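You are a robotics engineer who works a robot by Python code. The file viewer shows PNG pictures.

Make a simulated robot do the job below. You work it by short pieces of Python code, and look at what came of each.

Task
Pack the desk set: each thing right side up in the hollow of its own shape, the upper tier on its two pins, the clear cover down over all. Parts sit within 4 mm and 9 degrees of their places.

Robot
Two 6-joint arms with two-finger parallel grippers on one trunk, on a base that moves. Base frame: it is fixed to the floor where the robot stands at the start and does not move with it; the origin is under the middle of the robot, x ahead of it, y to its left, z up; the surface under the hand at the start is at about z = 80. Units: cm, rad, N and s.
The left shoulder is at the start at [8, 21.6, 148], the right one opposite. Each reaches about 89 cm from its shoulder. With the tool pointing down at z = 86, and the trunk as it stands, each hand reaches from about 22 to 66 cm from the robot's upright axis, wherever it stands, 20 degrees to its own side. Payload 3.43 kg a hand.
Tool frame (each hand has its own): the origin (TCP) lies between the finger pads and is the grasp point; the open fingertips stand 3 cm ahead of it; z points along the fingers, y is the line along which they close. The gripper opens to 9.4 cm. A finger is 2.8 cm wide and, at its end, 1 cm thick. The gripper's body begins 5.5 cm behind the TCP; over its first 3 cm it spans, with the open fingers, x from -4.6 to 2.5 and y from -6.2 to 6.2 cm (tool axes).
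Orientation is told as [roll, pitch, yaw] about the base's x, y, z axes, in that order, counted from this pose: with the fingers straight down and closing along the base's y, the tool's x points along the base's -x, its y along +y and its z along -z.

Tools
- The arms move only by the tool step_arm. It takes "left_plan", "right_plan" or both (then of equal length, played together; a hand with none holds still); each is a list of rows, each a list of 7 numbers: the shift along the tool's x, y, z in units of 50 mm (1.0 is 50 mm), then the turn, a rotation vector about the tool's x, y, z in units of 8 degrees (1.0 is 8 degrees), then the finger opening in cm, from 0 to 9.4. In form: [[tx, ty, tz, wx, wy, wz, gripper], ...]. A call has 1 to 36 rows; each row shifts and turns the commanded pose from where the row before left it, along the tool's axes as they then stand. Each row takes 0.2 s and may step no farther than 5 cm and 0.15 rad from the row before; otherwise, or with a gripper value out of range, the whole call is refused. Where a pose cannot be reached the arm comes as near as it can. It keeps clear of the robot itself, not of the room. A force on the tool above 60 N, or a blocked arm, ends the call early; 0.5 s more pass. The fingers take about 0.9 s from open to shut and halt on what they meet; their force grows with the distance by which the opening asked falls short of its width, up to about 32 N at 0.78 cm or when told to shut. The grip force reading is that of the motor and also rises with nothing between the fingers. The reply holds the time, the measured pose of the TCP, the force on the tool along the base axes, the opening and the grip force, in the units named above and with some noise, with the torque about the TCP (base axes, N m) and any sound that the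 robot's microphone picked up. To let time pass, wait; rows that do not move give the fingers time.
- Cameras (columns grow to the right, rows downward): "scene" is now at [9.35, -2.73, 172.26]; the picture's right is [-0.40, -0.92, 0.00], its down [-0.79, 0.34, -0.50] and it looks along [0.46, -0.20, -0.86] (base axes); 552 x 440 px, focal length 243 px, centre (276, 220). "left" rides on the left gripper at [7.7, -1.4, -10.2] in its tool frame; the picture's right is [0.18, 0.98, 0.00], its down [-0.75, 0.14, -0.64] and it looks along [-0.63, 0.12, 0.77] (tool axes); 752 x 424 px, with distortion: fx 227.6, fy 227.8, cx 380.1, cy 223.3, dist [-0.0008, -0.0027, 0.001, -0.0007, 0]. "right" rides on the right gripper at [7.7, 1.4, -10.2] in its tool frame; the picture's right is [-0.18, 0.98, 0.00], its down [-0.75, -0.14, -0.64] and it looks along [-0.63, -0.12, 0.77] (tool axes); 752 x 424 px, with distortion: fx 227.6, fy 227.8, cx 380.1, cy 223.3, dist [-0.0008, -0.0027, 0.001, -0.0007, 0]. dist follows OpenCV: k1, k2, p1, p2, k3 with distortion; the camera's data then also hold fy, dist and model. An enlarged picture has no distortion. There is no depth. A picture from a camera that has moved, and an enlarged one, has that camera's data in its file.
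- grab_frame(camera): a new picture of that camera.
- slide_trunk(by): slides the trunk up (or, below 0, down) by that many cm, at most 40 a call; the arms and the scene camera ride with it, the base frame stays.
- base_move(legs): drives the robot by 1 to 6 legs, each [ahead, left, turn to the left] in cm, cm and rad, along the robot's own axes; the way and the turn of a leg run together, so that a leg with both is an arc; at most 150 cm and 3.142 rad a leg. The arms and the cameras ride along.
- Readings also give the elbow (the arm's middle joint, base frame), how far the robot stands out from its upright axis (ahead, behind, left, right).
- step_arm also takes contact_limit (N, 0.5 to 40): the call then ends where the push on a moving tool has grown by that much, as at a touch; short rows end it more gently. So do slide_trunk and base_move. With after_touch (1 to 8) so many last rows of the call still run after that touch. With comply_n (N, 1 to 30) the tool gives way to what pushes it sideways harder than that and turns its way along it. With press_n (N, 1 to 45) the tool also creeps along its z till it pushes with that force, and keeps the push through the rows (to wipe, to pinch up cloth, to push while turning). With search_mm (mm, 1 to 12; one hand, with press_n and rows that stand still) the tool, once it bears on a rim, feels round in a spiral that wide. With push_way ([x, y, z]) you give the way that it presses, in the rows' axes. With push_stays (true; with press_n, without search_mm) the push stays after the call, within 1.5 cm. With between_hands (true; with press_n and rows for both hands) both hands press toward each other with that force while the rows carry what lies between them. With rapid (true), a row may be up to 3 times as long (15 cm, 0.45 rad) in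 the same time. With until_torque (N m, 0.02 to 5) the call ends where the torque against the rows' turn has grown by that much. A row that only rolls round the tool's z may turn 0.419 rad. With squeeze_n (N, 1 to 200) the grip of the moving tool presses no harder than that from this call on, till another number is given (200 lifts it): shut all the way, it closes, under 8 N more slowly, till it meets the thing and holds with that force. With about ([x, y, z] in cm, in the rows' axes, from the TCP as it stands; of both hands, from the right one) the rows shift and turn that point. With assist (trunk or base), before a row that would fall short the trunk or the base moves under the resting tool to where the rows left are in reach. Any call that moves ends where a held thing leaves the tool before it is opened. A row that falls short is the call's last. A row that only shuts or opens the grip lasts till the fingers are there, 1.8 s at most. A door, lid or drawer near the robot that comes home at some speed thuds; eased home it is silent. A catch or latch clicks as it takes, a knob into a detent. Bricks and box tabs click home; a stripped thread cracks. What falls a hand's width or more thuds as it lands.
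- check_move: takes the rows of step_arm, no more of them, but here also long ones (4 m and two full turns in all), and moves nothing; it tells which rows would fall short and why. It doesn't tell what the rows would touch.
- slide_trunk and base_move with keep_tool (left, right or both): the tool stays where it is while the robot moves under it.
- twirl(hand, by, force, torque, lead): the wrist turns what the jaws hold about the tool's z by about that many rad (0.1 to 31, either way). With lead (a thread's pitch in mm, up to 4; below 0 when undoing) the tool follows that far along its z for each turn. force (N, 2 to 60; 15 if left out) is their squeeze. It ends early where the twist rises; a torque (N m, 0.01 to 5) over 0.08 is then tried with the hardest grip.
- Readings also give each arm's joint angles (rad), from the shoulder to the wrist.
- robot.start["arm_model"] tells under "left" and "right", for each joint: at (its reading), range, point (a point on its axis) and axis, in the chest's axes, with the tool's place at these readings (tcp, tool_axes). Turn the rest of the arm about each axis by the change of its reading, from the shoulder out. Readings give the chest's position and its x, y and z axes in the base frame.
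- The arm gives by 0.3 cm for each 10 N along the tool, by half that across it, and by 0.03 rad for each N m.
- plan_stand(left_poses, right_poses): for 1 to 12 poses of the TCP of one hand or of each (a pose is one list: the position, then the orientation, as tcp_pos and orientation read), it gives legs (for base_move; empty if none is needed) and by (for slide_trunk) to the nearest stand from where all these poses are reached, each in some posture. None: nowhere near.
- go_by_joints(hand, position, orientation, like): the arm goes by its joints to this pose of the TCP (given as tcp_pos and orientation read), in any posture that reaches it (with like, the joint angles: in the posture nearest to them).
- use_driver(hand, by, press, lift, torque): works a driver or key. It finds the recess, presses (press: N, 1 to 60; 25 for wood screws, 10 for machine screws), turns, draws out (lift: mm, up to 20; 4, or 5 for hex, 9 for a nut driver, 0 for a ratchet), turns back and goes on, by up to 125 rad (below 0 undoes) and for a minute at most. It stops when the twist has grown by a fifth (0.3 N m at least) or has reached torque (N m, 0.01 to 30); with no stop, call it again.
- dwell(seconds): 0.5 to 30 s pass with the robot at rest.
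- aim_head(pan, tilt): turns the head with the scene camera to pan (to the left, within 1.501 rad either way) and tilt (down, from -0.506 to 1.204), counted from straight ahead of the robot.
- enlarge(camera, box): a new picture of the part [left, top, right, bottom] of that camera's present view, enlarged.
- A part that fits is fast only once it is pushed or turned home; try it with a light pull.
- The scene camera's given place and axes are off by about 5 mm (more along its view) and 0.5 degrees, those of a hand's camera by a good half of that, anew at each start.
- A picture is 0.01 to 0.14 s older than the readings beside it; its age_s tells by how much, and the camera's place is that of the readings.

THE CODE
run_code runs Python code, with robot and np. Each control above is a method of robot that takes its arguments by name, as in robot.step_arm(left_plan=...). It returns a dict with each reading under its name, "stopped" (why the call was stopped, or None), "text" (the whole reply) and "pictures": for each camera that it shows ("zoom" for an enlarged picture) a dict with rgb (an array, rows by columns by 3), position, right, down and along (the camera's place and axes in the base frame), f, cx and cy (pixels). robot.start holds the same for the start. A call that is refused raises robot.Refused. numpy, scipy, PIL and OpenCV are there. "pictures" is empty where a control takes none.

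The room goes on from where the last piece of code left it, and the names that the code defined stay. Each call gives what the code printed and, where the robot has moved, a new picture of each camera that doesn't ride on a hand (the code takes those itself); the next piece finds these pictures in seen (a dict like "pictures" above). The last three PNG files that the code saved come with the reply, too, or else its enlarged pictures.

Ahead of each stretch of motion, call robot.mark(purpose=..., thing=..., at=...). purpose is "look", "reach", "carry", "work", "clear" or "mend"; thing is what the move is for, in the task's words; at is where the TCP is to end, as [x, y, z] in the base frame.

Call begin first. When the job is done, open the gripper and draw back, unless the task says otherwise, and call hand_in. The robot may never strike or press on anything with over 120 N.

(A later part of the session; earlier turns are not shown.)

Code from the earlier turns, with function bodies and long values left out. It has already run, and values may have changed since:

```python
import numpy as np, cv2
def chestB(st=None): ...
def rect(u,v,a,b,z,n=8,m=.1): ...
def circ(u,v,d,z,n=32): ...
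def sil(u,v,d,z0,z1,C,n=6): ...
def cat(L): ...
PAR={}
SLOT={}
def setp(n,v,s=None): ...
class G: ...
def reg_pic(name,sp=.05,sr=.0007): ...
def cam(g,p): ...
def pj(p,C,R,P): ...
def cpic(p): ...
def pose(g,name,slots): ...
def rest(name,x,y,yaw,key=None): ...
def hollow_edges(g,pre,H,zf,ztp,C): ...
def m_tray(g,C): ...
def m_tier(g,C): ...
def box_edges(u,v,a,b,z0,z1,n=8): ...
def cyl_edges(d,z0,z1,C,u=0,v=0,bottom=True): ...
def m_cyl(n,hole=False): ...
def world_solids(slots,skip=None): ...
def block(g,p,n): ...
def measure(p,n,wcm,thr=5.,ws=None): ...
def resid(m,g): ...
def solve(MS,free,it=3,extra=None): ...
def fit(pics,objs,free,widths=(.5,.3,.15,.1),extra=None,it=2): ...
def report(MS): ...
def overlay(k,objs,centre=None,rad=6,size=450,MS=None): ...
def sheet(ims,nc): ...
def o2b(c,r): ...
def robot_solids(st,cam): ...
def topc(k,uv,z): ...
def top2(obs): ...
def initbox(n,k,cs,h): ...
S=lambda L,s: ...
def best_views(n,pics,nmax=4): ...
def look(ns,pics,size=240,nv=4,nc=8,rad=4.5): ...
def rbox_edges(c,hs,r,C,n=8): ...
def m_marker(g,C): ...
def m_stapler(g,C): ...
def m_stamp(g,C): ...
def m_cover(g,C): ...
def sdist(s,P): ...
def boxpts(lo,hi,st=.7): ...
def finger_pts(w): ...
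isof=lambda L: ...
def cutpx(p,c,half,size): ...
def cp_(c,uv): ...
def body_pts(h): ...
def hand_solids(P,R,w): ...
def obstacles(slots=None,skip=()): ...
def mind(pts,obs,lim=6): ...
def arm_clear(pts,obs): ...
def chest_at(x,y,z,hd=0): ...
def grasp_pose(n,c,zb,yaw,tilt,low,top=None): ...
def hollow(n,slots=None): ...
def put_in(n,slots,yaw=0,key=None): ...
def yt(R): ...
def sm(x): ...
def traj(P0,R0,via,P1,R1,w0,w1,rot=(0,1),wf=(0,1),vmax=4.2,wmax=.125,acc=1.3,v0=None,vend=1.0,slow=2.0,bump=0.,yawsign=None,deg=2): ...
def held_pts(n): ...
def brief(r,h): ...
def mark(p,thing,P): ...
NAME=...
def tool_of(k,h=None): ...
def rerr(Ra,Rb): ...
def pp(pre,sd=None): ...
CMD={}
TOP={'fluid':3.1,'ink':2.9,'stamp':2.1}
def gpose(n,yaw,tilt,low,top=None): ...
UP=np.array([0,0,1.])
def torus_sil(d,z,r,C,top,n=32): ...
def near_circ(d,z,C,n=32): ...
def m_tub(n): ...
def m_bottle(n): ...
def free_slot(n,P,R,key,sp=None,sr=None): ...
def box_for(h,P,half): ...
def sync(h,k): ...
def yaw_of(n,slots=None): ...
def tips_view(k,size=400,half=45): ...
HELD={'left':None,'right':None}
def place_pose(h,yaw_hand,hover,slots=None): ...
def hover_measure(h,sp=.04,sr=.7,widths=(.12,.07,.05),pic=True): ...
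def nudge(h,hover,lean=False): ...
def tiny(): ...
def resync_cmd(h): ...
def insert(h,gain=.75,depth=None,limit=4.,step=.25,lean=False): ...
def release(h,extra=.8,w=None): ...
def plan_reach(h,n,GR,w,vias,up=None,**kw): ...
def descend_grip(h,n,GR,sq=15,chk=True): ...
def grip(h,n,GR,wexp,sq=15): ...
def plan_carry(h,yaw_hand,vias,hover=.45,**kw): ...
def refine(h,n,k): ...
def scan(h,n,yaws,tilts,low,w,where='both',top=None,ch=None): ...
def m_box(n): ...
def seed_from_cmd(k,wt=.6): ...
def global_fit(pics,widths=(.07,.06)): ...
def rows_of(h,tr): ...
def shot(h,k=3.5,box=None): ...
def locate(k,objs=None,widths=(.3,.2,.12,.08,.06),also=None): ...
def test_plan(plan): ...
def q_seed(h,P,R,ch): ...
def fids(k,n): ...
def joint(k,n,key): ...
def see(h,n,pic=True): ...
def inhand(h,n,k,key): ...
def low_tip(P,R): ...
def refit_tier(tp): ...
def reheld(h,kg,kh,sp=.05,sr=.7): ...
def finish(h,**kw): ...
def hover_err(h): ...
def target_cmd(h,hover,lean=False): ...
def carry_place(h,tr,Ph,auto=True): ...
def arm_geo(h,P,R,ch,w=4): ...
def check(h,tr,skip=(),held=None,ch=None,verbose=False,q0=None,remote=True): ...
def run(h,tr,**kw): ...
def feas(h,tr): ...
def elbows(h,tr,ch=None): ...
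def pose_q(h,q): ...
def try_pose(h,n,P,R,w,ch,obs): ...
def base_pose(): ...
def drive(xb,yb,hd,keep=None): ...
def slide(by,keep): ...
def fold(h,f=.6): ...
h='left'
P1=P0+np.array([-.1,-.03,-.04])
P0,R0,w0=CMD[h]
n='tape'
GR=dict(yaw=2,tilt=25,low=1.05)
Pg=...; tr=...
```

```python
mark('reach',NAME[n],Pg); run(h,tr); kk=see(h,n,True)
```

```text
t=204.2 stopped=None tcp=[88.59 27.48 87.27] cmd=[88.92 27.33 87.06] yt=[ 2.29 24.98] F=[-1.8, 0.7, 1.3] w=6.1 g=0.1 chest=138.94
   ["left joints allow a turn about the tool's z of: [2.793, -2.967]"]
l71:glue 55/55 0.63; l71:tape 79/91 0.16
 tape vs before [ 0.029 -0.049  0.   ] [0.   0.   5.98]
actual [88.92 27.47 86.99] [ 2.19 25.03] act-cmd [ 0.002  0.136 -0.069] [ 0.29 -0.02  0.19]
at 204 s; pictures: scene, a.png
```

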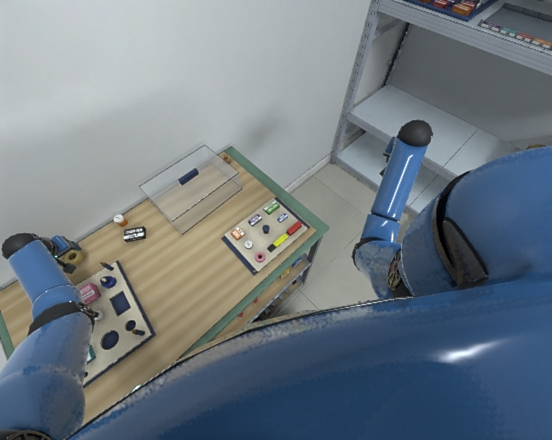

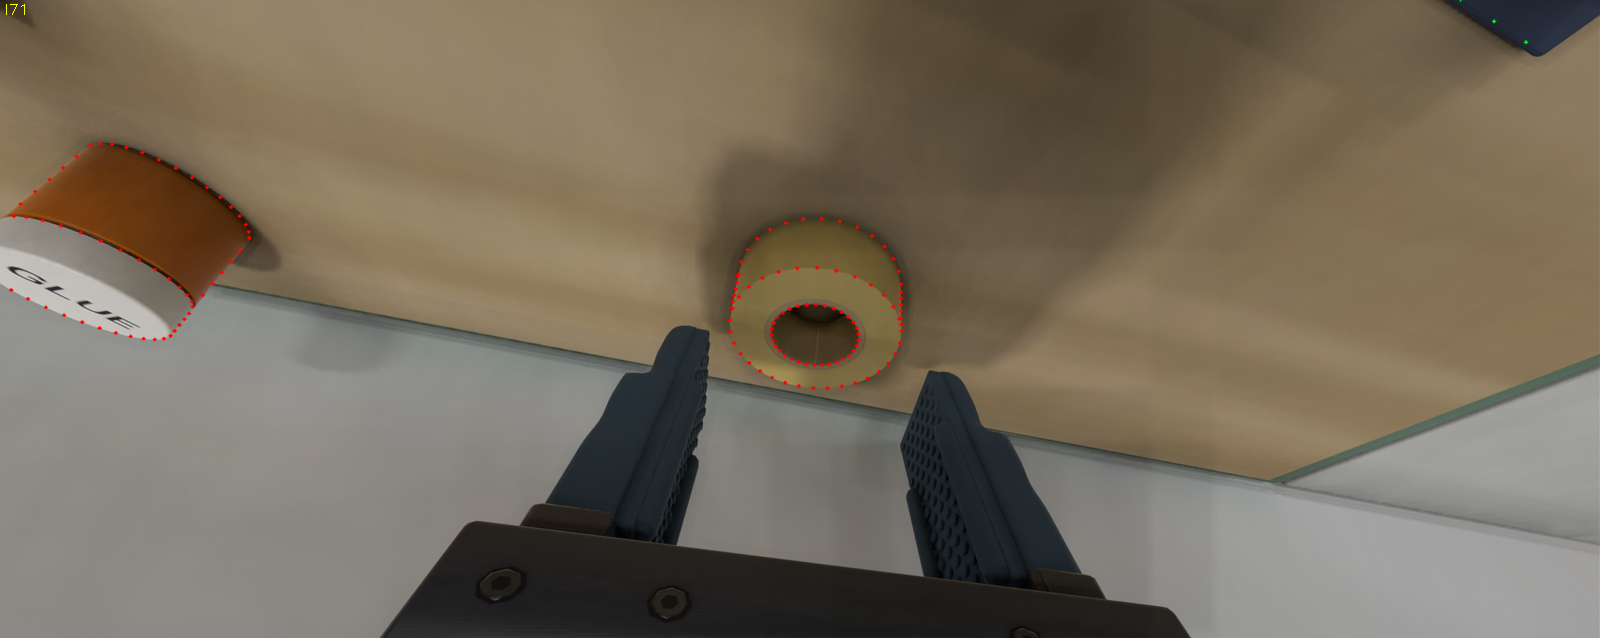

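```python
kg=grip(h,n,GR,5.2); refine(h,n,kg)
for py in (-62,-55):
  for bump in (0,5):
    tr,Ph=plan_carry(h,py,[('a',0,0,1.5),('a',-1,0,5),('w',82,28,94),('w',66,30,94),('b',1.2,0,4.5),('b',0,0,1.2)],hover=.5,vmax=4.4,bump=bump)
    try: check(h,tr,held=HELD[h]); print('ok',py,bump)
    except Exception as e: print('fail',py,bump)
print(np.round([np.r_[p,yt(R),w] for p,R,w in tr],1))
```

```text
3 rows; ik -0.0 -@0 | mg 0.61 j3@2 | ext 1.3 -@2 | fing 1.05 table@2 | body 3.13 tray@2 | arm 10.2 wall@0 | other 24 -@0
t=206.5 stopped=None tcp=[88.59 27.28 85.47] cmd=[88.98 27.16 85.29] yt=[ 2.17 24.98] F=[0.6, 0.5, 0.8] w=4.95 g=15.1 chest=138.94
   ["left joints allow a turn about the tool's z of: [2.793, -2.967]"]
l72:tray 5/5 0.53; l72:glue 46/46 0.59; l72:tape 75/80 0.15
 moved by [0.164 0.004 0.   ] [0.  0.  0.3]
actual [88.91 27.32 85.24] [ 2.26 25.01] act-cmd [-0.068  0.157 -0.046] [ 0.27 -0.    0.26]
 in tool [ 1.21  -0.049  4.272] yaw rel 3.87 tips above its bottom 1.072
l60:tape 25/27 0.13; l71:tape 79/91 0.15; l72:tape 74/79 0.16
{'tape.a': 5.188, 'tape.h': 1.891, 'tape.i': 2.675}
 in tool [ 1.21  -0.049  4.272]
20 rows; ik -0.0 -@0 | mg 0.11 j5@14 | ext 1.8 -@0 | fing 1.53 tray@19 | body 3.19 tray@0 | arm 10.3 wall@0 | other 24 -@0 | held 0.47 tray@19
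  held: [0.69, 1.82, 3.92, 6, 6, 5.57, 4.43, 4.22, 4.25, 4.22, 4.15, 3.16, 2.78, 2.53, 1.72, 3.37, 2.39, 2.0, 1.14, 0.47]
ok -62 0
20 rows; ik -0.0 -@0 | mg 0.11 j5@14 | ext 1.8 -@0 | fing 1.53 tray@19 | body 3.19 tray@0 | arm 10.3 wall@0 | other 24 -@0 | held 0.47 tray@19
  held: [0.69, 1.83, 3.96, 6, 6, 5.66, 4.45, 4.09, 4.11, 4.08, 4.1, 3.17, 2.74, 2.67, 1.73, 3.36, 2.4, 2.01, 1.14, 0.47]
ok -62 5
19 rows; ik -0.0 -@0 | mg 0.15 j5@13 | ext 1.8 -@0 | fing 1.53 tray@18 | body 3.19 tray@0 | arm 10.3 wall@0 | other 24 -@0 | held 0.47 tray@18
  held: [0.7, 1.85, 4.01, 6, 6, 5.28, 4.27, 4.24, 4.25, 4.19, 3.49, 2.84, 2.66, 1.74, 3.28, 2.4, 2.02, 1.15, 0.47]
ok -55 0
19 rows; ik -0.0 -@0 | mg 0.15 j5@14 | ext 1.8 -@0 | fing 1.53 tray@18 | body 3.19 tray@0 | arm 10.3 wall@0 | other 24 -@0 | held 0.47 tray@18
  held: [0.71, 1.87, 4.05, 6, 6, 5.37, 4.25, 4.11, 4.1, 4.07, 3.53, 2.77, 2.8, 1.76, 3.23, 2.41, 2.03, 1.15, 0.47]
ok -55 5
[[ 89.   27.2  86.    2.   25.    0. ]
 [ 88.8  27.2  87.2   2.   25.    0. ]
 [ 88.1  27.2  89.3   2.   25.    0. ]
 [ 85.7  27.5  91.7   1.   25.3   0. ]
 [ 82.6  27.9  93.1  -3.1  26.5   0. ]
 [ 79.9  28.3  93.7  -8.3  27.8   0. ]
 [ 77.4  28.6  93.9 -14.1  29.    0. ]
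 [ 75.   28.9  94.  -20.   29.7   0. ]
 [ 72.7  29.2  94.  -26.1  30.    0. ]
 [ 70.5  29.4  93.9 -32.1  29.8   0. ]
 [ 68.1  29.7  93.8 -38.1  29.1   0. ]
 [ 65.6  29.9  93.6 -43.9  28.    0. ]
 [ 62.9  30.1  93.2 -49.2  26.7   0. ]
 [ 59.7  30.2  92.5 -53.6  25.4   0. ]
 [ 56.6  30.3  91.3 -55.   25.    0. ]
 [ 55.2  30.3  89.7 -55.   25.    0. ]
 [ 54.9  30.3  88.7 -55.   25.    0. ]
 [ 54.7  30.3  87.8 -55.   25.    0. ]
 [ 54.7  30.3  87.1 -55.   25.    0. ]]
at 207 s; pictures: scene, g.png
```

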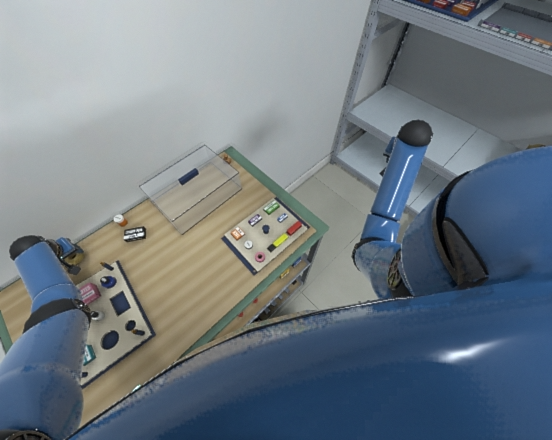

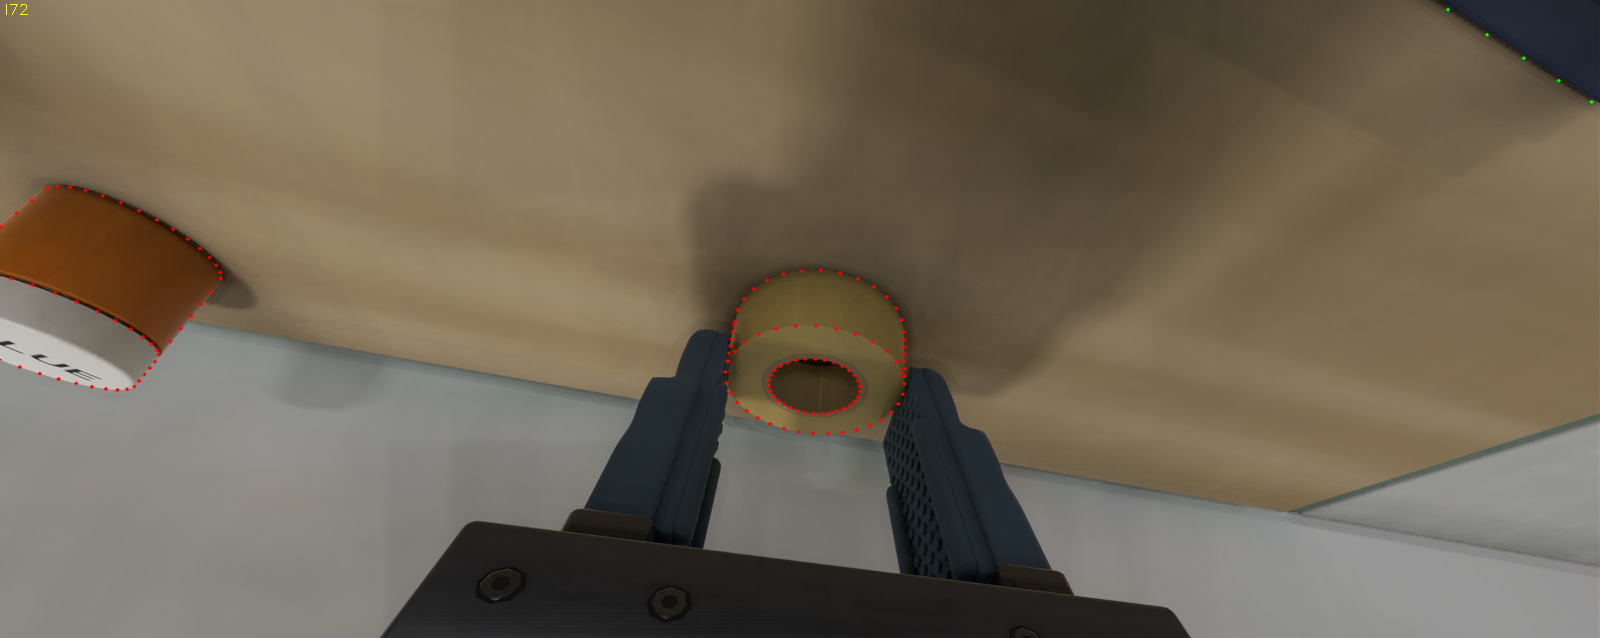

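```python
tr,Ph=plan_carry(h,-62,[('a',0,0,1.5),('a',-1,0,5),('w',82,28,94),('w',66,29.5,94.3),('b',.8,0,5.2),('b',0,0,1.3)],hover=.5,vmax=4.4)
check(h,tr,held=HELD[h]); mark('carry',NAME[n],Ph-UP*1.3); r=run(h,tr+[tr[-1]]); assert r['stopped'] is None
k=hover_measure(h); print(hover_err(h))
```

```text
20 rows; ik -0.0 -@0 | mg 0.09 j5@14 | ext 1.8 -@0 | fing 1.53 tray@19 | body 3.19 tray@0 | arm 10.3 wall@0 | other 24 -@0 | held 0.47 tray@19
  held: [0.7, 1.86, 4.01, 6, 6, 5.43, 4.42, 4.36, 4.41, 4.42, 4.26, 3.29, 3.11, 2.74, 2.43, 3.65, 2.46, 2.04, 1.15, 0.47]
t=210.9 stopped=None tcp=[54.44 30.71 87.27] cmd=[54.76 30.33 87.15] yt=[-61.78  25.04] F=[-0.3, 0.1, -0.4] w=4.95 g=15.3 chest=138.94
   ["left joints allow a turn about the tool's z of: [1.396, -4.538]"]
l73:tray 246/251 0.24
 held resid 0.15 -> l73:tape 76/80 0.16
 slip(tool) [ 0.013 -0.001 -0.014] [-0.08289468  0.08689029  0.03973096]
actual [54.7  30.46 87.02] [-61.82  25.16] act-cmd [-0.055  0.131 -0.121] [-0.04 -0.24  0.17]
 tape bottom - hollow floor [-0.017  0.082  1.303] above rim 0.406 yaw err 36.99 lean [-0.29 -0.09]
(np.float64(0.08368817874772691), 0, np.float64(0.29808534231808487), np.float64(0.4059493777506862))
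at 211 s; pictures: scene, a.png
```

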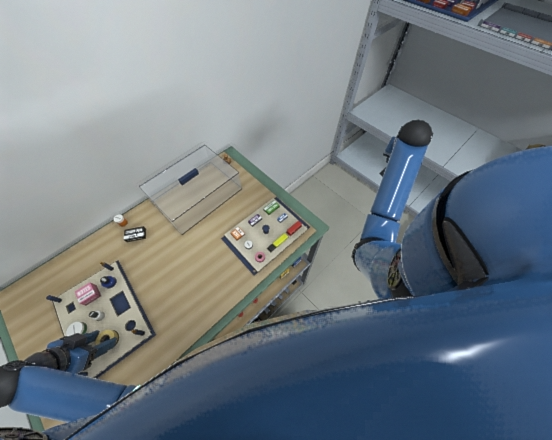

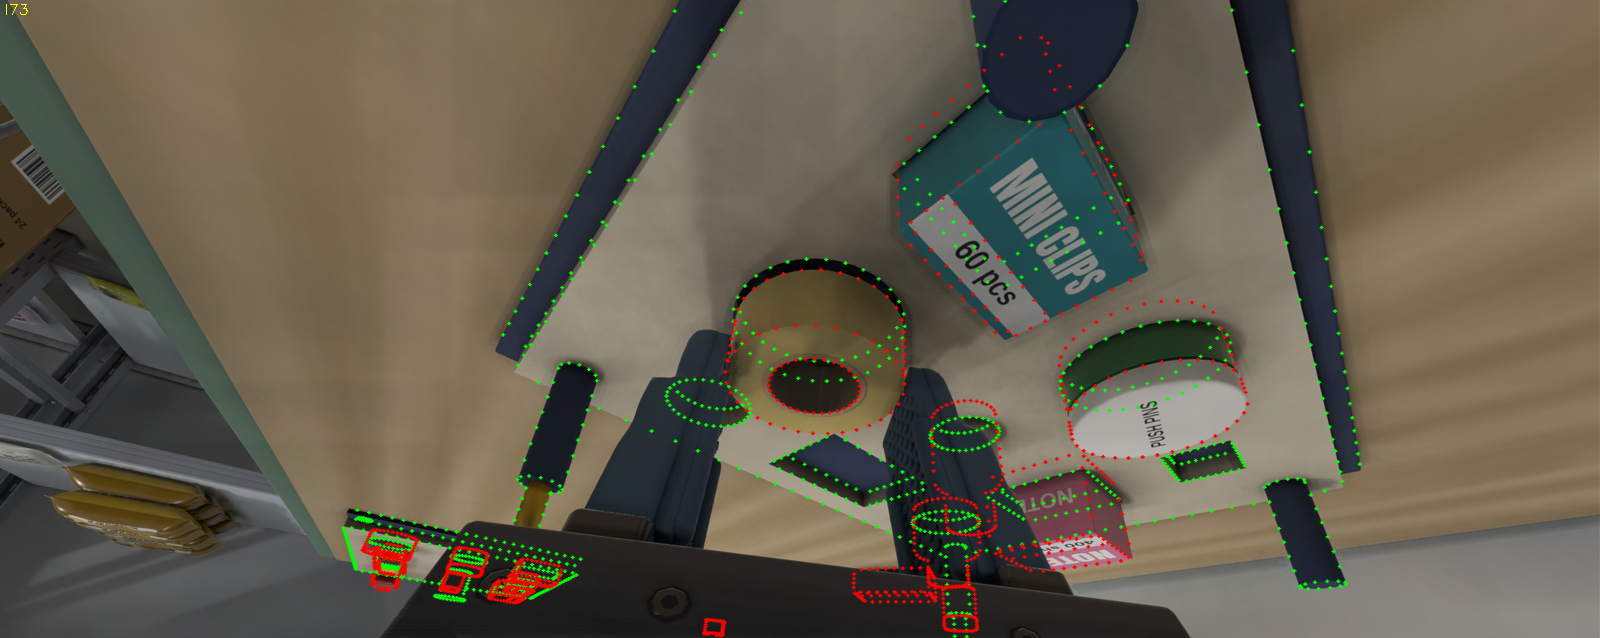

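```python
ok,dz=finish(h,gain=.85); print(ok,dz)
```

```text
tips 1.06 depth 0.85
t=212.6 stopped=None tcp=[54.46 30.67 86.02] cmd=[54.77 30.26 85.89] yt=[-61.78  25.04] F=[0.5, -0.2, -1.3] w=4.95 g=15.9 chest=138.94
   ["left joints allow a turn about the tool's z of: [1.396, -4.538]"]
l74:tray 233/236 0.32
 held resid 0.15 -> l74:tape 59/59 0.10
 slip(tool) [ 0.     0.004 -0.001] [-0.05368857  0.04751617  0.02568562]
actual [54.75 30.43 85.81] [-61.8   25.17] act-cmd [-0.027  0.172 -0.088] [-0.03 -0.27  0.2 ]
 tape bottom - hollow floor [0.03  0.056 0.084] above rim -0.812 yaw err 37.01 lean [-0.34 -0.17]
True 0.08439556630760592
at 213 s; pictures: scene, a.png
```

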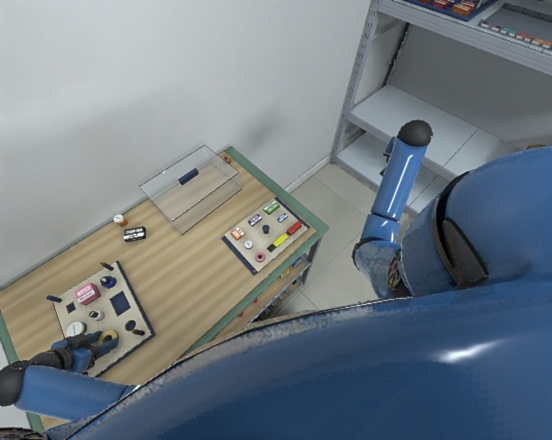

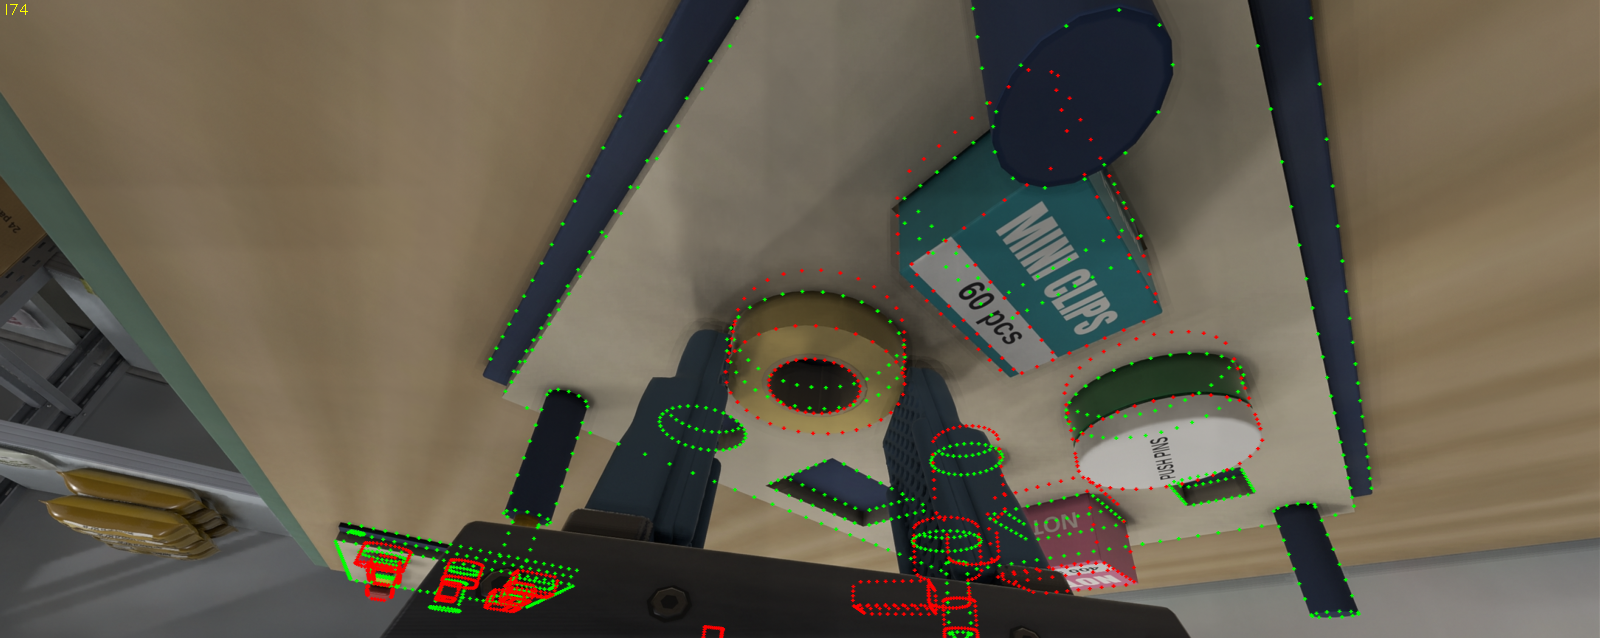

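```python
print({k:round(float(v),2) for k,v in PAR.items() if k.startswith('pad.') or k.startswith('glue.') or k.startswith('stamp.')}, TOP)
sl=dict(SLOT); put_in('tape',sl,0,'tape@tmp'); ch=chestB()
def sc(h,n,where,yaws,tilts,low,w,ch,sl):
    for y in yaws:
        for t in tilts:
            c=pose(G(),n,sl)[0] if where=='pick' else hollow(n,sl)[1]
            P,R=grasp_pose(n,c,c[2],y,t,low,TOP.get(n)); print(n,where,round(y,1),t,try_pose(h,n,P,R,w+(.9 if where=='pick' else .7),ch,obstacles(sl)))
sc('left','pad','pick',[yaw_of('pad')+180],[5,12,20],1.05,4.4,ch,sl)
sc('left','pad','place',[-4.9],[5,12,20],1.05,4.4,ch,sl)
put_in('pad',sl,0,'pad@tmp')
sc('left','glue','pick',[-10,5],[28,33,38],1.8,3.2,ch,sl)
sc('left','glue','place',[-50,-30,-10,10,30],[28,34],1.8,3.2,ch,sl)
```

```text
{'pad.a': 6.99, 'pad.b': 4.38, 'pad.h': 2.17, 'glue.a': 3.18, 'glue.h': 3.99, 'stamp.a': 3.0, 'stamp.b': 2.2, 'stamp.h1': 2.12, 'stamp.h': 4.8, 'stamp.kd': 1.77, 'glue.ab': 3.15, 'glue.hl': 2.94, 'glue.r': 0.1, 'glue.rb': 0.08} {'fluid': 3.1, 'ink': None, 'stamp': 2.1}
pad pick 59.4 5 NO  ext 68.4 mg 0.11(j3) chest 1.01 q1 0.99 fing (2.91, 'glue') body (1.33, 'cover') arm (8.9, 'wall')
pad pick 59.4 12 OK  ext 68.2 mg 0.33(j3) chest 0.99 q1 0.88 fing (2.99, 'glue') body (0.03, 'cover') arm (10.0, 'cover')
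pad pick 59.4 20 OK  ext 68.0 mg 0.39(j3) chest 0.95 q1 0.84 fing (3.03, 'glue') body (-1.01, 'cover') arm (8.2, 'cover')
pad place -4.9 5 OK  ext 49.8 mg 0.31(j5) chest 1.42 q1 0.05 fing (0.76, 'fluid') body (4.52, 'tray') arm (9.9, 'tray')
pad place -4.9 12 OK  ext 48.0 mg 0.43(j5) chest 1.43 q1 -0.03 fing (0.79, 'fluid') body (3.0, 'tray') arm (10.0, 'tray')
pad place -4.9 20 OK  ext 46.5 mg 0.59(j5) chest 1.44 q1 -0.11 fing (0.8, 'fluid') body (1.31, 'tray') arm (9.6, 'tray')
glue pick -10 28 OK  ext 67.8 mg 0.45(j3) chest 1.12 q1 0.80 fing (2.88, 'wall') body (3.69, 'wall') arm (9.5, 'wall')
glue pick -10 33 OK  ext 66.9 mg 0.61(j3) chest 1.14 q1 0.71 fing (2.83, 'wall') body (4.41, 'wall') arm (11.1, 'tray')
glue pick -10 38 OK  ext 66.2 mg 0.69(j3) chest 1.15 q1 0.64 fing (2.79, 'wall') body (5.13, 'wall') arm (9.8, 'tray')
glue pick 5 28 OK  ext 68.2 mg 0.34(j3) chest 1.07 q1 0.86 fing (3.12, 'wall') body (4.11, 'wall') arm (9.6, 'wall')
glue pick 5 33 OK  ext 67.3 mg 0.54(j3) chest 1.08 q1 0.74 fing (3.08, 'wall') body (4.85, 'wall') arm (10.9, 'cover')
glue pick 5 38 OK  ext 66.7 mg 0.63(j3) chest 1.08 q1 0.67 fing (3.03, 'wall') body (5.49, 'table') arm (10.1, 'cover')
glue place -50 28 OK  ext 43.3 mg 0.42(j5) chest 1.78 q1 -0.26 fing (-0.04, 'tray') body (2.8, 'tray') arm (12.2, 'tray')
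glue place -50 34 OK  ext 43.9 mg 0.44(j5) chest 1.85 q1 -0.27 fing (-0.01, 'tray') body (2.88, 'tray') arm (11.9, 'tray')
glue place -30 28 OK  ext 41.4 mg 0.50(j3) chest 1.71 q1 -0.35 fing (-0.06, 'tray') body (2.11, 'tray') arm (11.5, 'tray')
glue place -30 34 OK  ext 41.7 mg 0.51(j3) chest 1.78 q1 -0.38 fing (-0.22, 'tray') body (2.02, 'tray') arm (11.4, 'tray')
glue place -10 28 OK  ext 40.3 mg 0.46(j3) chest 1.58 q1 -0.41 fing (0.26, 'tray') body (1.63, 'tray') arm (10.9, 'tray')
glue place -10 34 OK  ext 40.4 mg 0.46(j3) chest 1.62 q1 -0.46 fing (0.01, 'tray') body (1.45, 'tray') arm (10.7, 'tray')
glue place 10 28 OK  ext 40.0 mg 0.45(j3) chest 1.41 q1 -0.42 fing (0.97, 'tape') body (1.32, 'tray') arm (10.5, 'tray')
glue place 10 34 OK  ext 40.1 mg 0.45(j3) chest 1.39 q1 -0.48 fing (0.96, 'tray') body (1.1, 'tray') arm (10.2, 'tray')
glue place 30 28 OK  ext 40.7 mg 0.48(j3) chest 1.25 q1 -0.39 fing (1.16, 'tape') body (1.32, 'tray') arm (10.5, 'tray')
glue place 30 34 OK  ext 40.9 mg 0.48(j3) chest 1.19 q1 -0.43 fing (0.97, 'tray') body (1.1, 'tray') arm (10.2, 'tray')
at 213 s; pictures: none, as the robot has not moved
```

```python
sl=dict(SLOT); put_in('tape',sl,0,'tape@tmp')
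for z in (123,128,133):
    ch=chest_at(12.7,5,z,np.radians(8)); print('--- trunk',z); s2=dict(sl)
    sc('right','stamp','pick',[27.7],[27,31],1.05,2.2,ch,s2); sc('right','stamp','place',[-4.9],[27,31],1.05,2.2,ch,s2); put_in('stamp',s2,0,'stamp@tmp')
    sc('right','pad','pick',[59.4],[8,16],1.05,4.4,ch,s2); sc('right','pad','place',[-4.9],[8,16],1.05,4.4,ch,s2); put_in('pad',s2,0,'pad@tmp')
    sc('right','glue','pick',[18],[25,30],2.,3.2,ch,s2); sc('right','glue','place',[20,35],[25,30],2.,3.2,ch,s2)
```

```text
--- trunk 123
stamp pick 27.7 27 OK  ext 66.7 mg 0.64(j3) chest 1.55 q1 0.96 fing (1.77, 'cover') body (0.78, 'cover') arm (7.5, 'cover')
stamp pick 27.7 31 OK  ext 66.2 mg 0.65(j5) chest 1.58 q1 0.92 fing (1.79, 'cover') body (0.99, 'cover') arm (7.0, 'cover')
stamp place -4.9 27 OK  ext 66.8 mg 0.62(j3) chest 0.14 q1 0.98 fing (0.55, 'notes') body (4.06, 'fluid') arm (10.3, 'tray')
stamp place -4.9 31 OK  ext 66.3 mg 0.64(j5) chest 0.13 q1 0.94 fing (0.5, 'notes') body (3.6, 'fluid') arm (9.2, 'tray')
pad pick 59.4 8 OK  ext 63.5 mg 0.30(j5) chest 0.75 q1 0.83 fing (2.94, 'glue') body (2.08, 'cover') arm (7.7, 'cover')
pad pick 59.4 16 OK  ext 61.4 mg 0.34(j5) chest 0.80 q1 0.74 fing (3.04, 'glue') body (0.91, 'cover') arm (6.1, 'cover')
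pad place -4.9 8 OK  ext 55.4 mg 0.05(j5) chest 0.32 q1 0.57 fing (0.77, 'fluid') body (3.94, 'tray') arm (7.7, 'table')
pad place -4.9 16 OK  ext 53.8 mg 0.11(j5) chest 0.28 q1 0.52 fing (0.8, 'fluid') body (2.24, 'tray') arm (6.5, 'table')
glue pick 18 25 OK  ext 64.9 mg 0.70(j5) chest 0.74 q1 0.88 fing (2.57, 'wall') body (2.64, 'wall') arm (8.0, 'cover')
glue pick 18 30 OK  ext 63.5 mg 0.74(j5) chest 0.75 q1 0.81 fing (2.53, 'wall') body (3.34, 'wall') arm (6.9, 'cover')
glue place 20 25 OK  ext 45.4 mg 0.16(j5) chest 0.13 q1 0.29 fing (1.18, 'tape') body (1.73, 'tray') arm (3.0, 'table')
glue place 20 30 OK  ext 44.5 mg 0.24(j5) chest 0.10 q1 0.25 fing (1.22, 'tape') body (1.38, 'tray') arm (2.9, 'table')
glue place 35 25 OK  ext 44.3 mg 0.20(j5) chest 0.18 q1 0.26 fing (1.17, 'tray') body (1.74, 'tray') arm (2.7, 'table')
glue place 35 30 OK  ext 43.1 mg 0.29(j5) chest 0.16 q1 0.21 fing (0.84, 'tray') body (1.46, 'tray') arm (2.6, 'table')
--- trunk 128
stamp pick 27.7 27 OK  ext 68.3 mg 0.30(j3) chest 1.53 q1 1.05 fing (1.77, 'cover') body (0.78, 'cover') arm (9.2, 'cover')
stamp pick 27.7 31 OK  ext 67.9 mg 0.43(j3) chest 1.57 q1 0.97 fing (1.79, 'cover') body (0.99, 'cover') arm (8.6, 'cover')
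stamp place -4.9 27 OK  ext 68.4 mg 0.19(j3) chest 0.11 q1 1.11 fing (0.55, 'notes') body (4.06, 'fluid') arm (12.5, 'fluid')
stamp place -4.9 31 OK  ext 68.0 mg 0.40(j3) chest 0.12 q1 0.99 fing (0.5, 'notes') body (3.6, 'fluid') arm (12.0, 'fluid')
pad pick 59.4 8 OK  ext 65.0 mg 0.44(j5) chest 0.76 q1 0.82 fing (2.94, 'glue') body (2.08, 'cover') arm (9.2, 'wall')
pad pick 59.4 16 OK  ext 63.1 mg 0.48(j5) chest 0.81 q1 0.72 fing (3.04, 'glue') body (0.91, 'cover') arm (7.6, 'cover')
pad place -4.9 8 OK  ext 57.1 mg 0.18(j5) chest 0.32 q1 0.53 fing (0.77, 'fluid') body (3.94, 'tray') arm (10.0, 'tray')
pad place -4.9 16 OK  ext 55.6 mg 0.24(j5) chest 0.28 q1 0.47 fing (0.8, 'fluid') body (2.24, 'tray') arm (9.2, 'tray')
glue pick 18 25 OK  ext 66.5 mg 0.66(j3) chest 0.74 q1 0.89 fing (2.57, 'wall') body (2.64, 'wall') arm (8.2, 'wall')
glue pick 18 30 OK  ext 65.2 mg 0.80(j3) chest 0.75 q1 0.80 fing (2.53, 'wall') body (3.34, 'wall') arm (8.5, 'cover')
glue place 20 25 OK  ext 47.5 mg 0.30(j5) chest 0.13 q1 0.23 fing (1.18, 'tape') body (1.73, 'tray') arm (7.4, 'table')
glue place 20 30 OK  ext 46.8 mg 0.38(j5) chest 0.10 q1 0.19 fing (1.22, 'tape') body (1.38, 'tray') arm (7.3, 'table')
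glue place 35 25 OK  ext 46.5 mg 0.35(j5) chest 0.18 q1 0.20 fing (1.17, 'tray') body (1.74, 'tray') arm (7.1, 'table')
glue place 35 30 OK  ext 45.5 mg 0.44(j5) chest 0.16 q1 0.15 fing (0.84, 'tray') body (1.46, 'tray') arm (7.0, 'table')
--- trunk 133
stamp pick 27.7 27 NO  ext 68.4 mg 0.47(j3) chest 1.56 q1 0.90 fing (1.77, 'cover') body (0.78, 'cover') arm (9.2, 'cover')
stamp pick 27.7 31 NO  ext 68.3 mg 0.00(j3) chest 1.54 q1 1.11 fing (1.79, 'cover') body (0.99, 'cover') arm (9.1, 'cover')
stamp place -4.9 27 NO  ext 68.4 mg 0.47(j3) chest 0.16 q1 0.91 fing (0.55, 'notes') body (4.06, 'fluid') arm (12.8, 'fluid')
stamp place -4.9 31 NO  ext 68.1 mg 0.30(j3) chest 0.12 q1 0.97 fing (0.5, 'notes') body (3.6, 'fluid') arm (12.4, 'fluid')
pad pick 59.4 8 OK  ext 66.9 mg 0.60(j3) chest 0.75 q1 0.85 fing (2.94, 'glue') body (2.08, 'cover') arm (9.2, 'wall')
pad pick 59.4 16 OK  ext 65.1 mg 0.64(j5) chest 0.81 q1 0.73 fing (3.04, 'glue') body (0.91, 'cover') arm (9.1, 'cover')
pad place -4.9 8 OK  ext 59.2 mg 0.32(j5) chest 0.33 q1 0.51 fing (0.77, 'fluid') body (3.94, 'tray') arm (11.4, 'tray')
pad place -4.9 16 OK  ext 57.9 mg 0.38(j5) chest 0.28 q1 0.45 fing (0.8, 'fluid') body (2.24, 'tray') arm (10.3, 'tray')
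glue pick 18 25 OK  ext 68.4 mg 0.25(j3) chest 0.71 q1 1.01 fing (2.57, 'wall') body (2.64, 'wall') arm (8.2, 'wall')
glue pick 18 30 OK  ext 67.2 mg 0.57(j3) chest 0.74 q1 0.84 fing (2.53, 'wall') body (3.34, 'wall') arm (9.8, 'wall')
glue place 20 25 OK  ext 50.1 mg 0.45(j5) chest 0.13 q1 0.19 fing (1.18, 'tape') body (1.73, 'tray') arm (10.9, 'tray')
glue place 20 30 OK  ext 49.5 mg 0.52(j5) chest 0.10 q1 0.15 fing (1.22, 'tape') body (1.38, 'tray') arm (10.6, 'tray')
glue place 35 25 OK  ext 49.1 mg 0.50(j5) chest 0.18 q1 0.16 fing (1.17, 'tray') body (1.74, 'tray') arm (11.0, 'tray')
glue place 35 30 OK  ext 48.3 mg 0.59(j5) chest 0.16 q1 0.11 fing (0.84, 'tray') body (1.46, 'tray') arm (10.7, 'tray')
at 213 s; pictures: none, as the robot has not moved
```

```python
sl=dict(SLOT); put_in('tape',sl,0,'tape@tmp'); ch=chestB()
sc('left','glue','pick',[-8,0,8],[30,33],2.3,3.2,ch,sl)
sc('left','glue','place',[10,17,24,31],[30,33],2.3,3.2,ch,sl)
```

```text
glue pick -8 30 OK  ext 67.1 mg 0.57(j3) chest 1.13 q1 0.74 fing (2.99, 'wall') body (4.18, 'wall') arm (10.3, 'wall')
glue pick -8 33 OK  ext 66.6 mg 0.64(j3) chest 1.13 q1 0.70 fing (2.95, 'wall') body (4.61, 'wall') arm (11.2, 'wall')
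glue pick 0 30 OK  ext 67.3 mg 0.54(j3) chest 1.10 q1 0.76 fing (3.4, 'wall') body (4.88, 'wall') arm (10.4, 'wall')
glue pick 0 33 OK  ext 66.8 mg 0.62(j3) chest 1.10 q1 0.71 fing (3.36, 'wall') body (5.31, 'wall') arm (11.3, 'wall')
glue pick 8 30 OK  ext 67.7 mg 0.47(j3) chest 1.06 q1 0.80 fing (2.99, 'wall') body (4.18, 'wall') arm (10.2, 'wall')
glue pick 8 33 OK  ext 67.2 mg 0.55(j3) chest 1.07 q1 0.74 fing (2.95, 'wall') body (4.61, 'wall') arm (10.8, 'cover')
glue place 10 30 OK  ext 39.5 mg 0.43(j3) chest 1.40 q1 -0.44 fing (1.27, 'tape') body (1.69, 'tray') arm (10.9, 'tray')
glue place 10 33 OK  ext 39.6 mg 0.43(j3) chest 1.39 q1 -0.47 fing (1.12, 'tray') body (1.53, 'tray') arm (10.7, 'tray')
glue place 17 30 OK  ext 39.7 mg 0.44(j3) chest 1.33 q1 -0.44 fing (1.41, 'tape') body (1.68, 'tray') arm (10.9, 'tray')
glue place 17 33 OK  ext 39.7 mg 0.44(j3) chest 1.32 q1 -0.46 fing (1.4, 'tape') body (1.51, 'tray') arm (10.7, 'tray')
glue place 24 30 OK  ext 40.0 mg 0.45(j3) chest 1.27 q1 -0.42 fing (1.51, 'tape') body (1.69, 'tray') arm (10.9, 'tray')
glue place 24 33 OK  ext 40.0 mg 0.45(j3) chest 1.25 q1 -0.44 fing (1.52, 'tape') body (1.52, 'tray') arm (10.7, 'tray')
glue place 31 30 OK  ext 40.4 mg 0.46(j3) chest 1.22 q1 -0.40 fing (1.21, 'tray') body (1.69, 'tray') arm (10.9, 'tray')
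glue place 31 33 OK  ext 40.5 mg 0.47(j3) chest 1.19 q1 -0.42 fing (1.06, 'tray') body (1.54, 'tray') arm (10.8, 'tray')
at 213 s; pictures: none, as the robot has not moved
```

```python
release('left',.7)
n='glue'; GR=dict(yaw=-2,tilt=32,low=2.3)
for bump in (0,4,8):
    tr,Pg=plan_reach(h,n,GR,3.2+1.0,[('a',0,0,1.5),('a',.5,0,6),('w',63,26,95),('w',78,15,95.5),('w',87,9.5,94),('b',-.2,.1,2.0)],rot=(.12,.88),vmax=4.6,wmax=.145,bump=bump)
    try: q=check(h,tr,verbose=True); print('ok',bump); break
    except Exception as e: print('fail',bump,e)
print(np.round([np.r_[p,yt(R),w] for p,R,w in tr],1))
```

```text
t=213.8 stopped=None tcp=[54.48 30.64 86.06] cmd=[54.77 30.26 85.89] yt=[-61.78  25.04] F=[0.4, 0.0, -0.5] w=5.63 g=0.0 chest=138.94
   ["left joints allow a turn about the tool's z of: [1.396, -4.538]"]
0 [54.8 30.4 86.6] [-62.  25.] 5.7 ik=-0.0- mg=0.22j5 ext=21.7- fing=0.41tape body=4.19tray arm=12.3tray other=24-
1 [54.9 30.4 88.7] [-62.  25.] 5.7 ik=-0.0- mg=0.16j5 ext=23.1- fing=2.14tape body=6- arm=14.2tray other=24-
2 [55.6 30.2 91. ] [-62.  25.] 5.7 ik=-0.0- mg=0.11j5 ext=24.3- fing=3.62fluid body=6- arm=16.0tray other=24-
3 [58.  28.9 92.9] [-61.  25.] 5.7 ik=-0.0- mg=0.09j5 ext=24.5- fing=3.75fluid body=6- arm=15.7tray other=24-
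4 [61.2 27.1 94. ] [-57.  26.] 5.6 ik=-0.0- mg=0.13j5 ext=24.0- fing=4.41fluid body=6- arm=15.2tray other=24-
5 [64.  25.2 94.6] [-52.  26.] 5.4 ik=-0.0- mg=0.19j5 ext=23.4- fing=5.63fluid body=6- arm=14.6tray other=24-
6 [66.5 23.5 94.9] [-46.  27.] 5.2 ik=-0.0- mg=0.27j5 ext=22.8- fing=6- body=6- arm=14.0tray other=24-
7 [68.9 21.9 95.1] [-39.  28.] 5.0 ik=-0.0- mg=0.34j5 ext=22.1- fing=5.74tray body=6- arm=13.6tray other=24-
8 [71.1 20.2 95.2] [-33.  28.] 4.9 ik=-0.0- mg=0.41j5 ext=21.2- fing=4.52tray body=6- arm=13.2tray other=24-
9 [73.3 18.6 95.2] [-26.  29.] 4.7 ik=-0.0- mg=0.48j5 ext=20.1- fing=3.34tray body=6- arm=13.0tray other=24-
10 [75.7 16.9 95.2] [-20.  30.] 4.5 ik=-0.0- mg=0.54j5 ext=18.6- fing=3.13tray body=6- arm=12.9tray other=24-
11 [78.1 15.2 95.1] [-13.  31.] 4.3 ik=-0.0- mg=0.6j5 ext=16.8- fing=4.43tray body=6- arm=12.9tray other=24-
12 [80.9 13.4 94.9] [-8. 31.] 4.2 ik=-0.0- mg=0.67j5 ext=14.3- fing=6- body=6- arm=13.3tray other=24-
13 [84.2 11.4 94.3] [-3. 32.] 4.2 ik=-0.0- mg=0.74j5 ext=11.0- fing=6- body=6- arm=14.1tray other=24-
14 [87.5  9.6 93.2] [-2. 32.] 4.2 ik=-0.0- mg=0.85j5 ext=7.3- fing=5.52glue body=6- arm=13.9wall other=24-
15 [89.5  8.7 91.5] [-2. 32.] 4.2 ik=-0.0- mg=0.94j3 ext=4.7- fing=3.47glue body=5.88wall arm=11.9wall other=24-
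16 [90.2  8.4 89.9] [-2. 32.] 4.2 ik=-0.0- mg=0.82j3 ext=3.2- fing=1.9glue body=5.14wall arm=11.2wall other=24-
17 [90.3  8.4 89.1] [-2. 32.] 4.2 ik=-0.0- mg=0.77j3 ext=2.7- fing=1.22glue body=5.01wall arm=11.0wall other=24-
18 rows; ik -0.0 -@0 | mg 0.09 j5@3 | ext 2.7 -@17 | fing 0.41 tape@0 | body 4.19 tray@0 | arm 11.0 wall@17 | other 24 -@0
ok 0
[[ 54.8  30.3  86.7 -62.   25.    5.6]
 [ 54.9  30.3  88.8 -62.   25.    5.6]
 [ 55.6  30.   91.1 -62.   25.    5.6]
 [ 58.   28.7  93.  -61.1  25.1   5.6]
 [ 61.2  26.9  94.1 -57.2  25.6   5.6]
 [ 64.   25.1  94.7 -51.7  26.2   5.4]
 [ 66.5  23.3  95.  -45.5  26.9   5.2]
 [ 68.9  21.7  95.2 -39.1  27.7   5. ]
 [ 71.1  20.   95.3 -32.6  28.4   4.9]
 [ 73.4  18.4  95.3 -26.   29.2   4.7]
 [ 75.7  16.8  95.3 -19.6  30.    4.5]
 [ 78.2  15.1  95.2 -13.4  30.7   4.3]
 [ 80.9  13.2  95.   -7.7  31.3   4.2]
 [ 84.2  11.2  94.4  -3.3  31.8   4.2]
 [ 87.5   9.4  93.3  -2.   32.    4.2]
 [ 89.5   8.5  91.6  -2.   32.    4.2]
 [ 90.2   8.3  90.   -2.   32.    4.2]
 [ 90.4   8.2  89.2  -2.   32.    4.2]]
at 214 s; pictures: scene
```

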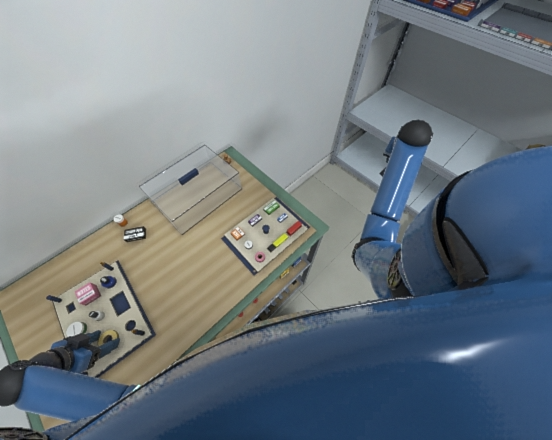

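```python
mark('reach',NAME[n],Pg); run(h,tr); kk=see(h,n,True)
```

```text
t=217.9 stopped=None tcp=[89.88  8.28 89.25] cmd=[90.36  8.19 89.17] yt=[-1.86 32.2 ] F=[-0.3, 0.0, 0.0] w=4.29 g=0.0 chest=138.94
   ["left joints allow a turn about the tool's z of: [3.142, -2.793]"]
l75:pad 12/12 0.25; l75:glue 54/63 0.59
 glue vs before [ 0.012 -0.006  0.   ] [ 0.    0.   -0.04]
actual [90.33  8.28 89.07] [-1.99 32.09] act-cmd [-0.032  0.091 -0.098] [ 0.17 -0.1   0.  ]
at 218 s; pictures: scene, a.png
```

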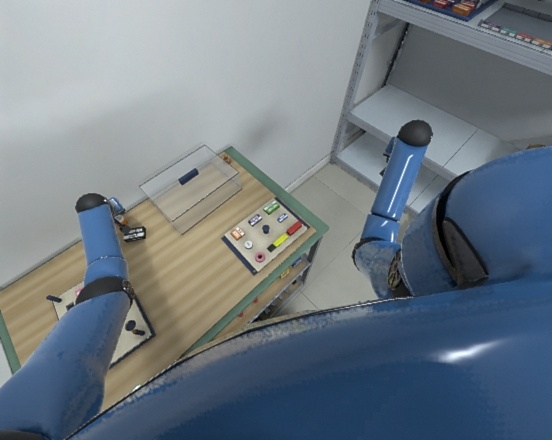

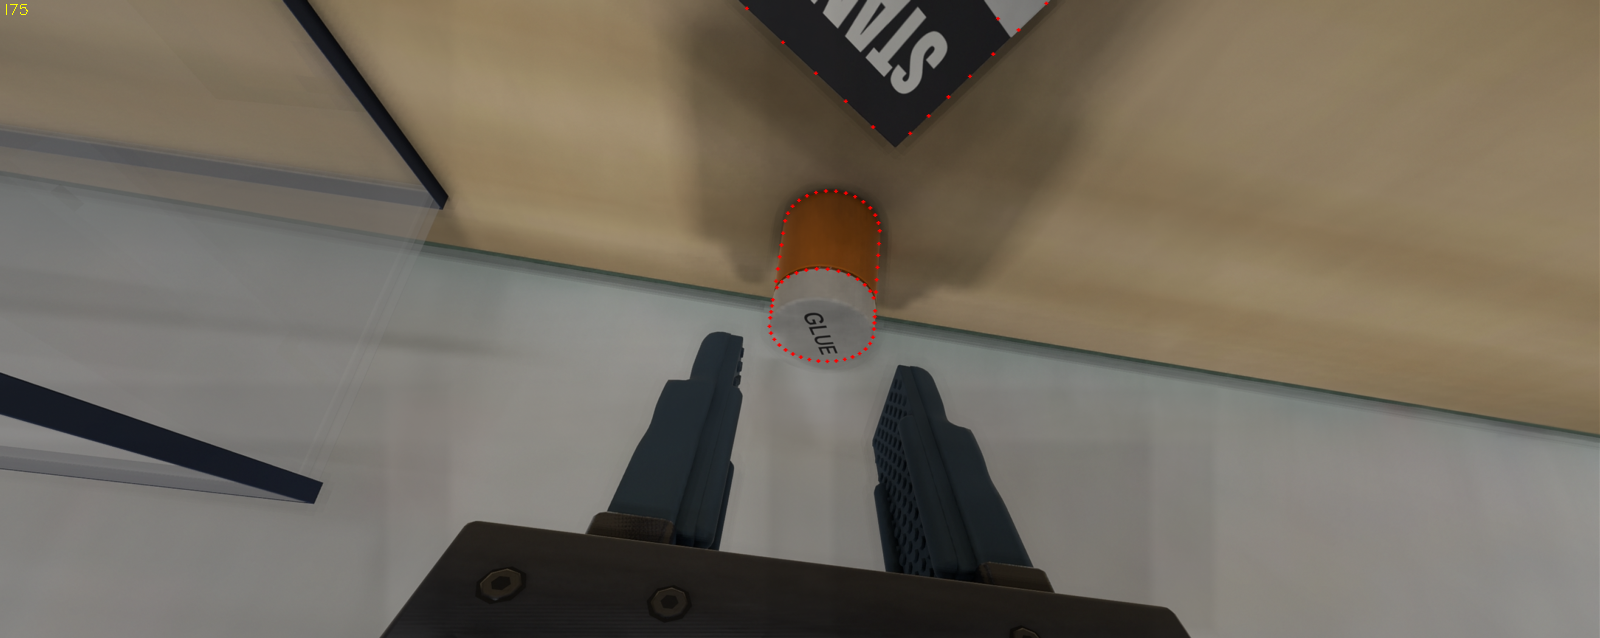

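```python
kg=grip(h,n,GR,3.15); refine(h,n,kg)
tr,Ph=plan_carry(h,20,[('a',0,0,1.5),('a',-1,.3,4.5),('w',82,10,93),('w',67,16,93.5),('b',2.2,-.6,4.6),('b',0,0,1.3)],hover=.5,vmax=4.4)
check(h,tr,held=HELD[h],verbose=True)
```

```text
4 rows; ik -0.0 -@0 | mg 0.61 j3@3 | ext 1.3 -@3 | fing 2.3 table@3 | body 4.98 wall@3 | arm 11.0 wall@0 | other 24 -@0
t=220.5 stopped=None tcp=[89.96  8.29 86.63] cmd=[90.39  8.18 86.54] yt=[-1.83 32.2 ] F=[-0.7, -0.4, 0.2] w=3.07 g=15.6 chest=138.94
   ["left joints allow a turn about the tool's z of: [3.142, -2.793]"]
l76:pad 21/22 0.21; l76:glue 45/49 0.40
 moved by [ 0.019 -0.009  0.   ] [ 0.    0.   -0.08]
actual [90.33  8.28 86.54] [-1.84 32.14] act-cmd [-0.061  0.101 -0.001] [ 0.32 -0.15  0.16]
 in tool [ 2.195 -0.053  5.333] yaw rel 1.26 tips above its bottom 2.398
l72:glue 46/46 0.41; l75:glue 53/63 0.56; l76:glue 45/49 0.38
{'glue.a': 3.184, 'glue.h': 3.987, 'glue.ab': 3.15, 'glue.hl': 2.948, 'glue.r': 0.104, 'glue.rb': 0.083}
 in tool [ 2.197 -0.054  5.332]
0 [90.3  8.3 87.2] [-2. 32.] 3.1 ik=-0.0- mg=0.66j3 ext=1.7- fing=3.1table body=5.04wall arm=11.1wall other=24- held=0.72table
1 [90.1  8.3 88.4] [-2. 32.] 3.1 ik=-0.0- mg=0.74j3 ext=2.5- fing=3.49wall body=5.2wall arm=11.2wall other=24- held=1.85table
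2 [89.4  8.5 90.2] [-2. 32.] 3.1 ik=-0.0- mg=0.89j3 ext=4.0- fing=4.19wall body=5.9wall arm=11.9wall other=24- held=2.83pad
3 [87.1  9.  91.6] [-2. 32.] 3.1 ik=-0.0- mg=0.89j5 ext=6.8- fing=5.52pad body=6- arm=14.3wall other=24- held=2.9pad
4 [83.4  9.9 92.5] [-1. 32.] 3.1 ik=-0.0- mg=0.79j5 ext=10.5- fing=6- body=6- arm=14.0tray other=24- held=3.81pad
5 [79.5 11.2 93. ] [ 2. 32.] 3.1 ik=-0.0- mg=0.71j5 ext=14.1- fing=5.91tray body=6- arm=13.1tray other=24- held=4.29pad
6 [75.9 12.5 93.2] [ 5. 32.] 3.1 ik=-0.0- mg=0.66j5 ext=17.3- fing=4.04tray body=6- arm=13.0tray other=24- held=4.8tray
7 [72.4 13.9 93.3] [ 8. 32.] 3.1 ik=-0.0- mg=0.62j5 ext=20.2- fing=3.52tray body=6- arm=13.2tray other=24- held=3.75tray
8 [69.  15.4 93.4] [12. 32.] 3.1 ik=-0.0- mg=0.59j5 ext=23.0- fing=5.05tray body=6- arm=13.7tray other=24- held=4.26ink
9 [65.6 17.1 93.4] [15. 32.] 3.1 ik=-0.0- mg=0.55j3 ext=25.6- fing=6- body=6- arm=14.3tray other=24- held=4.5ink
10 [62.1 18.9 93.3] [18. 32.] 3.1 ik=-0.0- mg=0.45j3 ext=28.1- fing=6- body=6- arm=15.0tray other=24- held=5.39tray
11 [58.5 20.9 93. ] [20. 32.] 3.1 ik=-0.0- mg=0.37j3 ext=30.4- fing=6- body=6- arm=15.6tray other=24- held=5.11tray
12 [55.7 22.4 92.2] [20. 32.] 3.1 ik=-0.0- mg=0.33j3 ext=31.6- fing=4.97tray body=6- arm=15.3tray other=24- held=4.35tray
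13 [54.3 22.9 90.9] [20. 32.] 3.1 ik=-0.0- mg=0.34j3 ext=31.3- fing=3.5tray body=5.34tray arm=14.2tray other=24- held=2.97tray
14 [53.8 23.  89.9] [20. 32.] 3.1 ik=-0.0- mg=0.36j3 ext=30.8- fing=2.85tray body=4.42tray arm=13.5tray other=24- held=2.03tray
15 [53.6 23.1 89.1] [20. 32.] 3.1 ik=-0.0- mg=0.38j3 ext=30.2- fing=2.33tray body=3.62tray arm=12.8tray other=24- held=1.19tray
16 [53.5 23.1 88.4] [20. 32.] 3.1 ik=-0.0- mg=0.4j3 ext=29.7- fing=1.99tray body=2.98tray arm=12.1tray other=24- held=0.53tray
17 rows; ik -0.0 -@0 | mg 0.33 j3@12 | ext 1.7 -@0 | fing 1.99 tray@16 | body 2.98 tray@16 | arm 11.1 wall@0 | other 24 -@0 | held 0.53 tray@16
  held: [0.72, 1.85, 2.83, 2.9, 3.81, 4.29, 4.8, 3.75, 4.26, 4.5, 5.39, 5.11, 4.35, 2.97, 2.03, 1.19, 0.53]
at 221 s; pictures: scene, g.png
```

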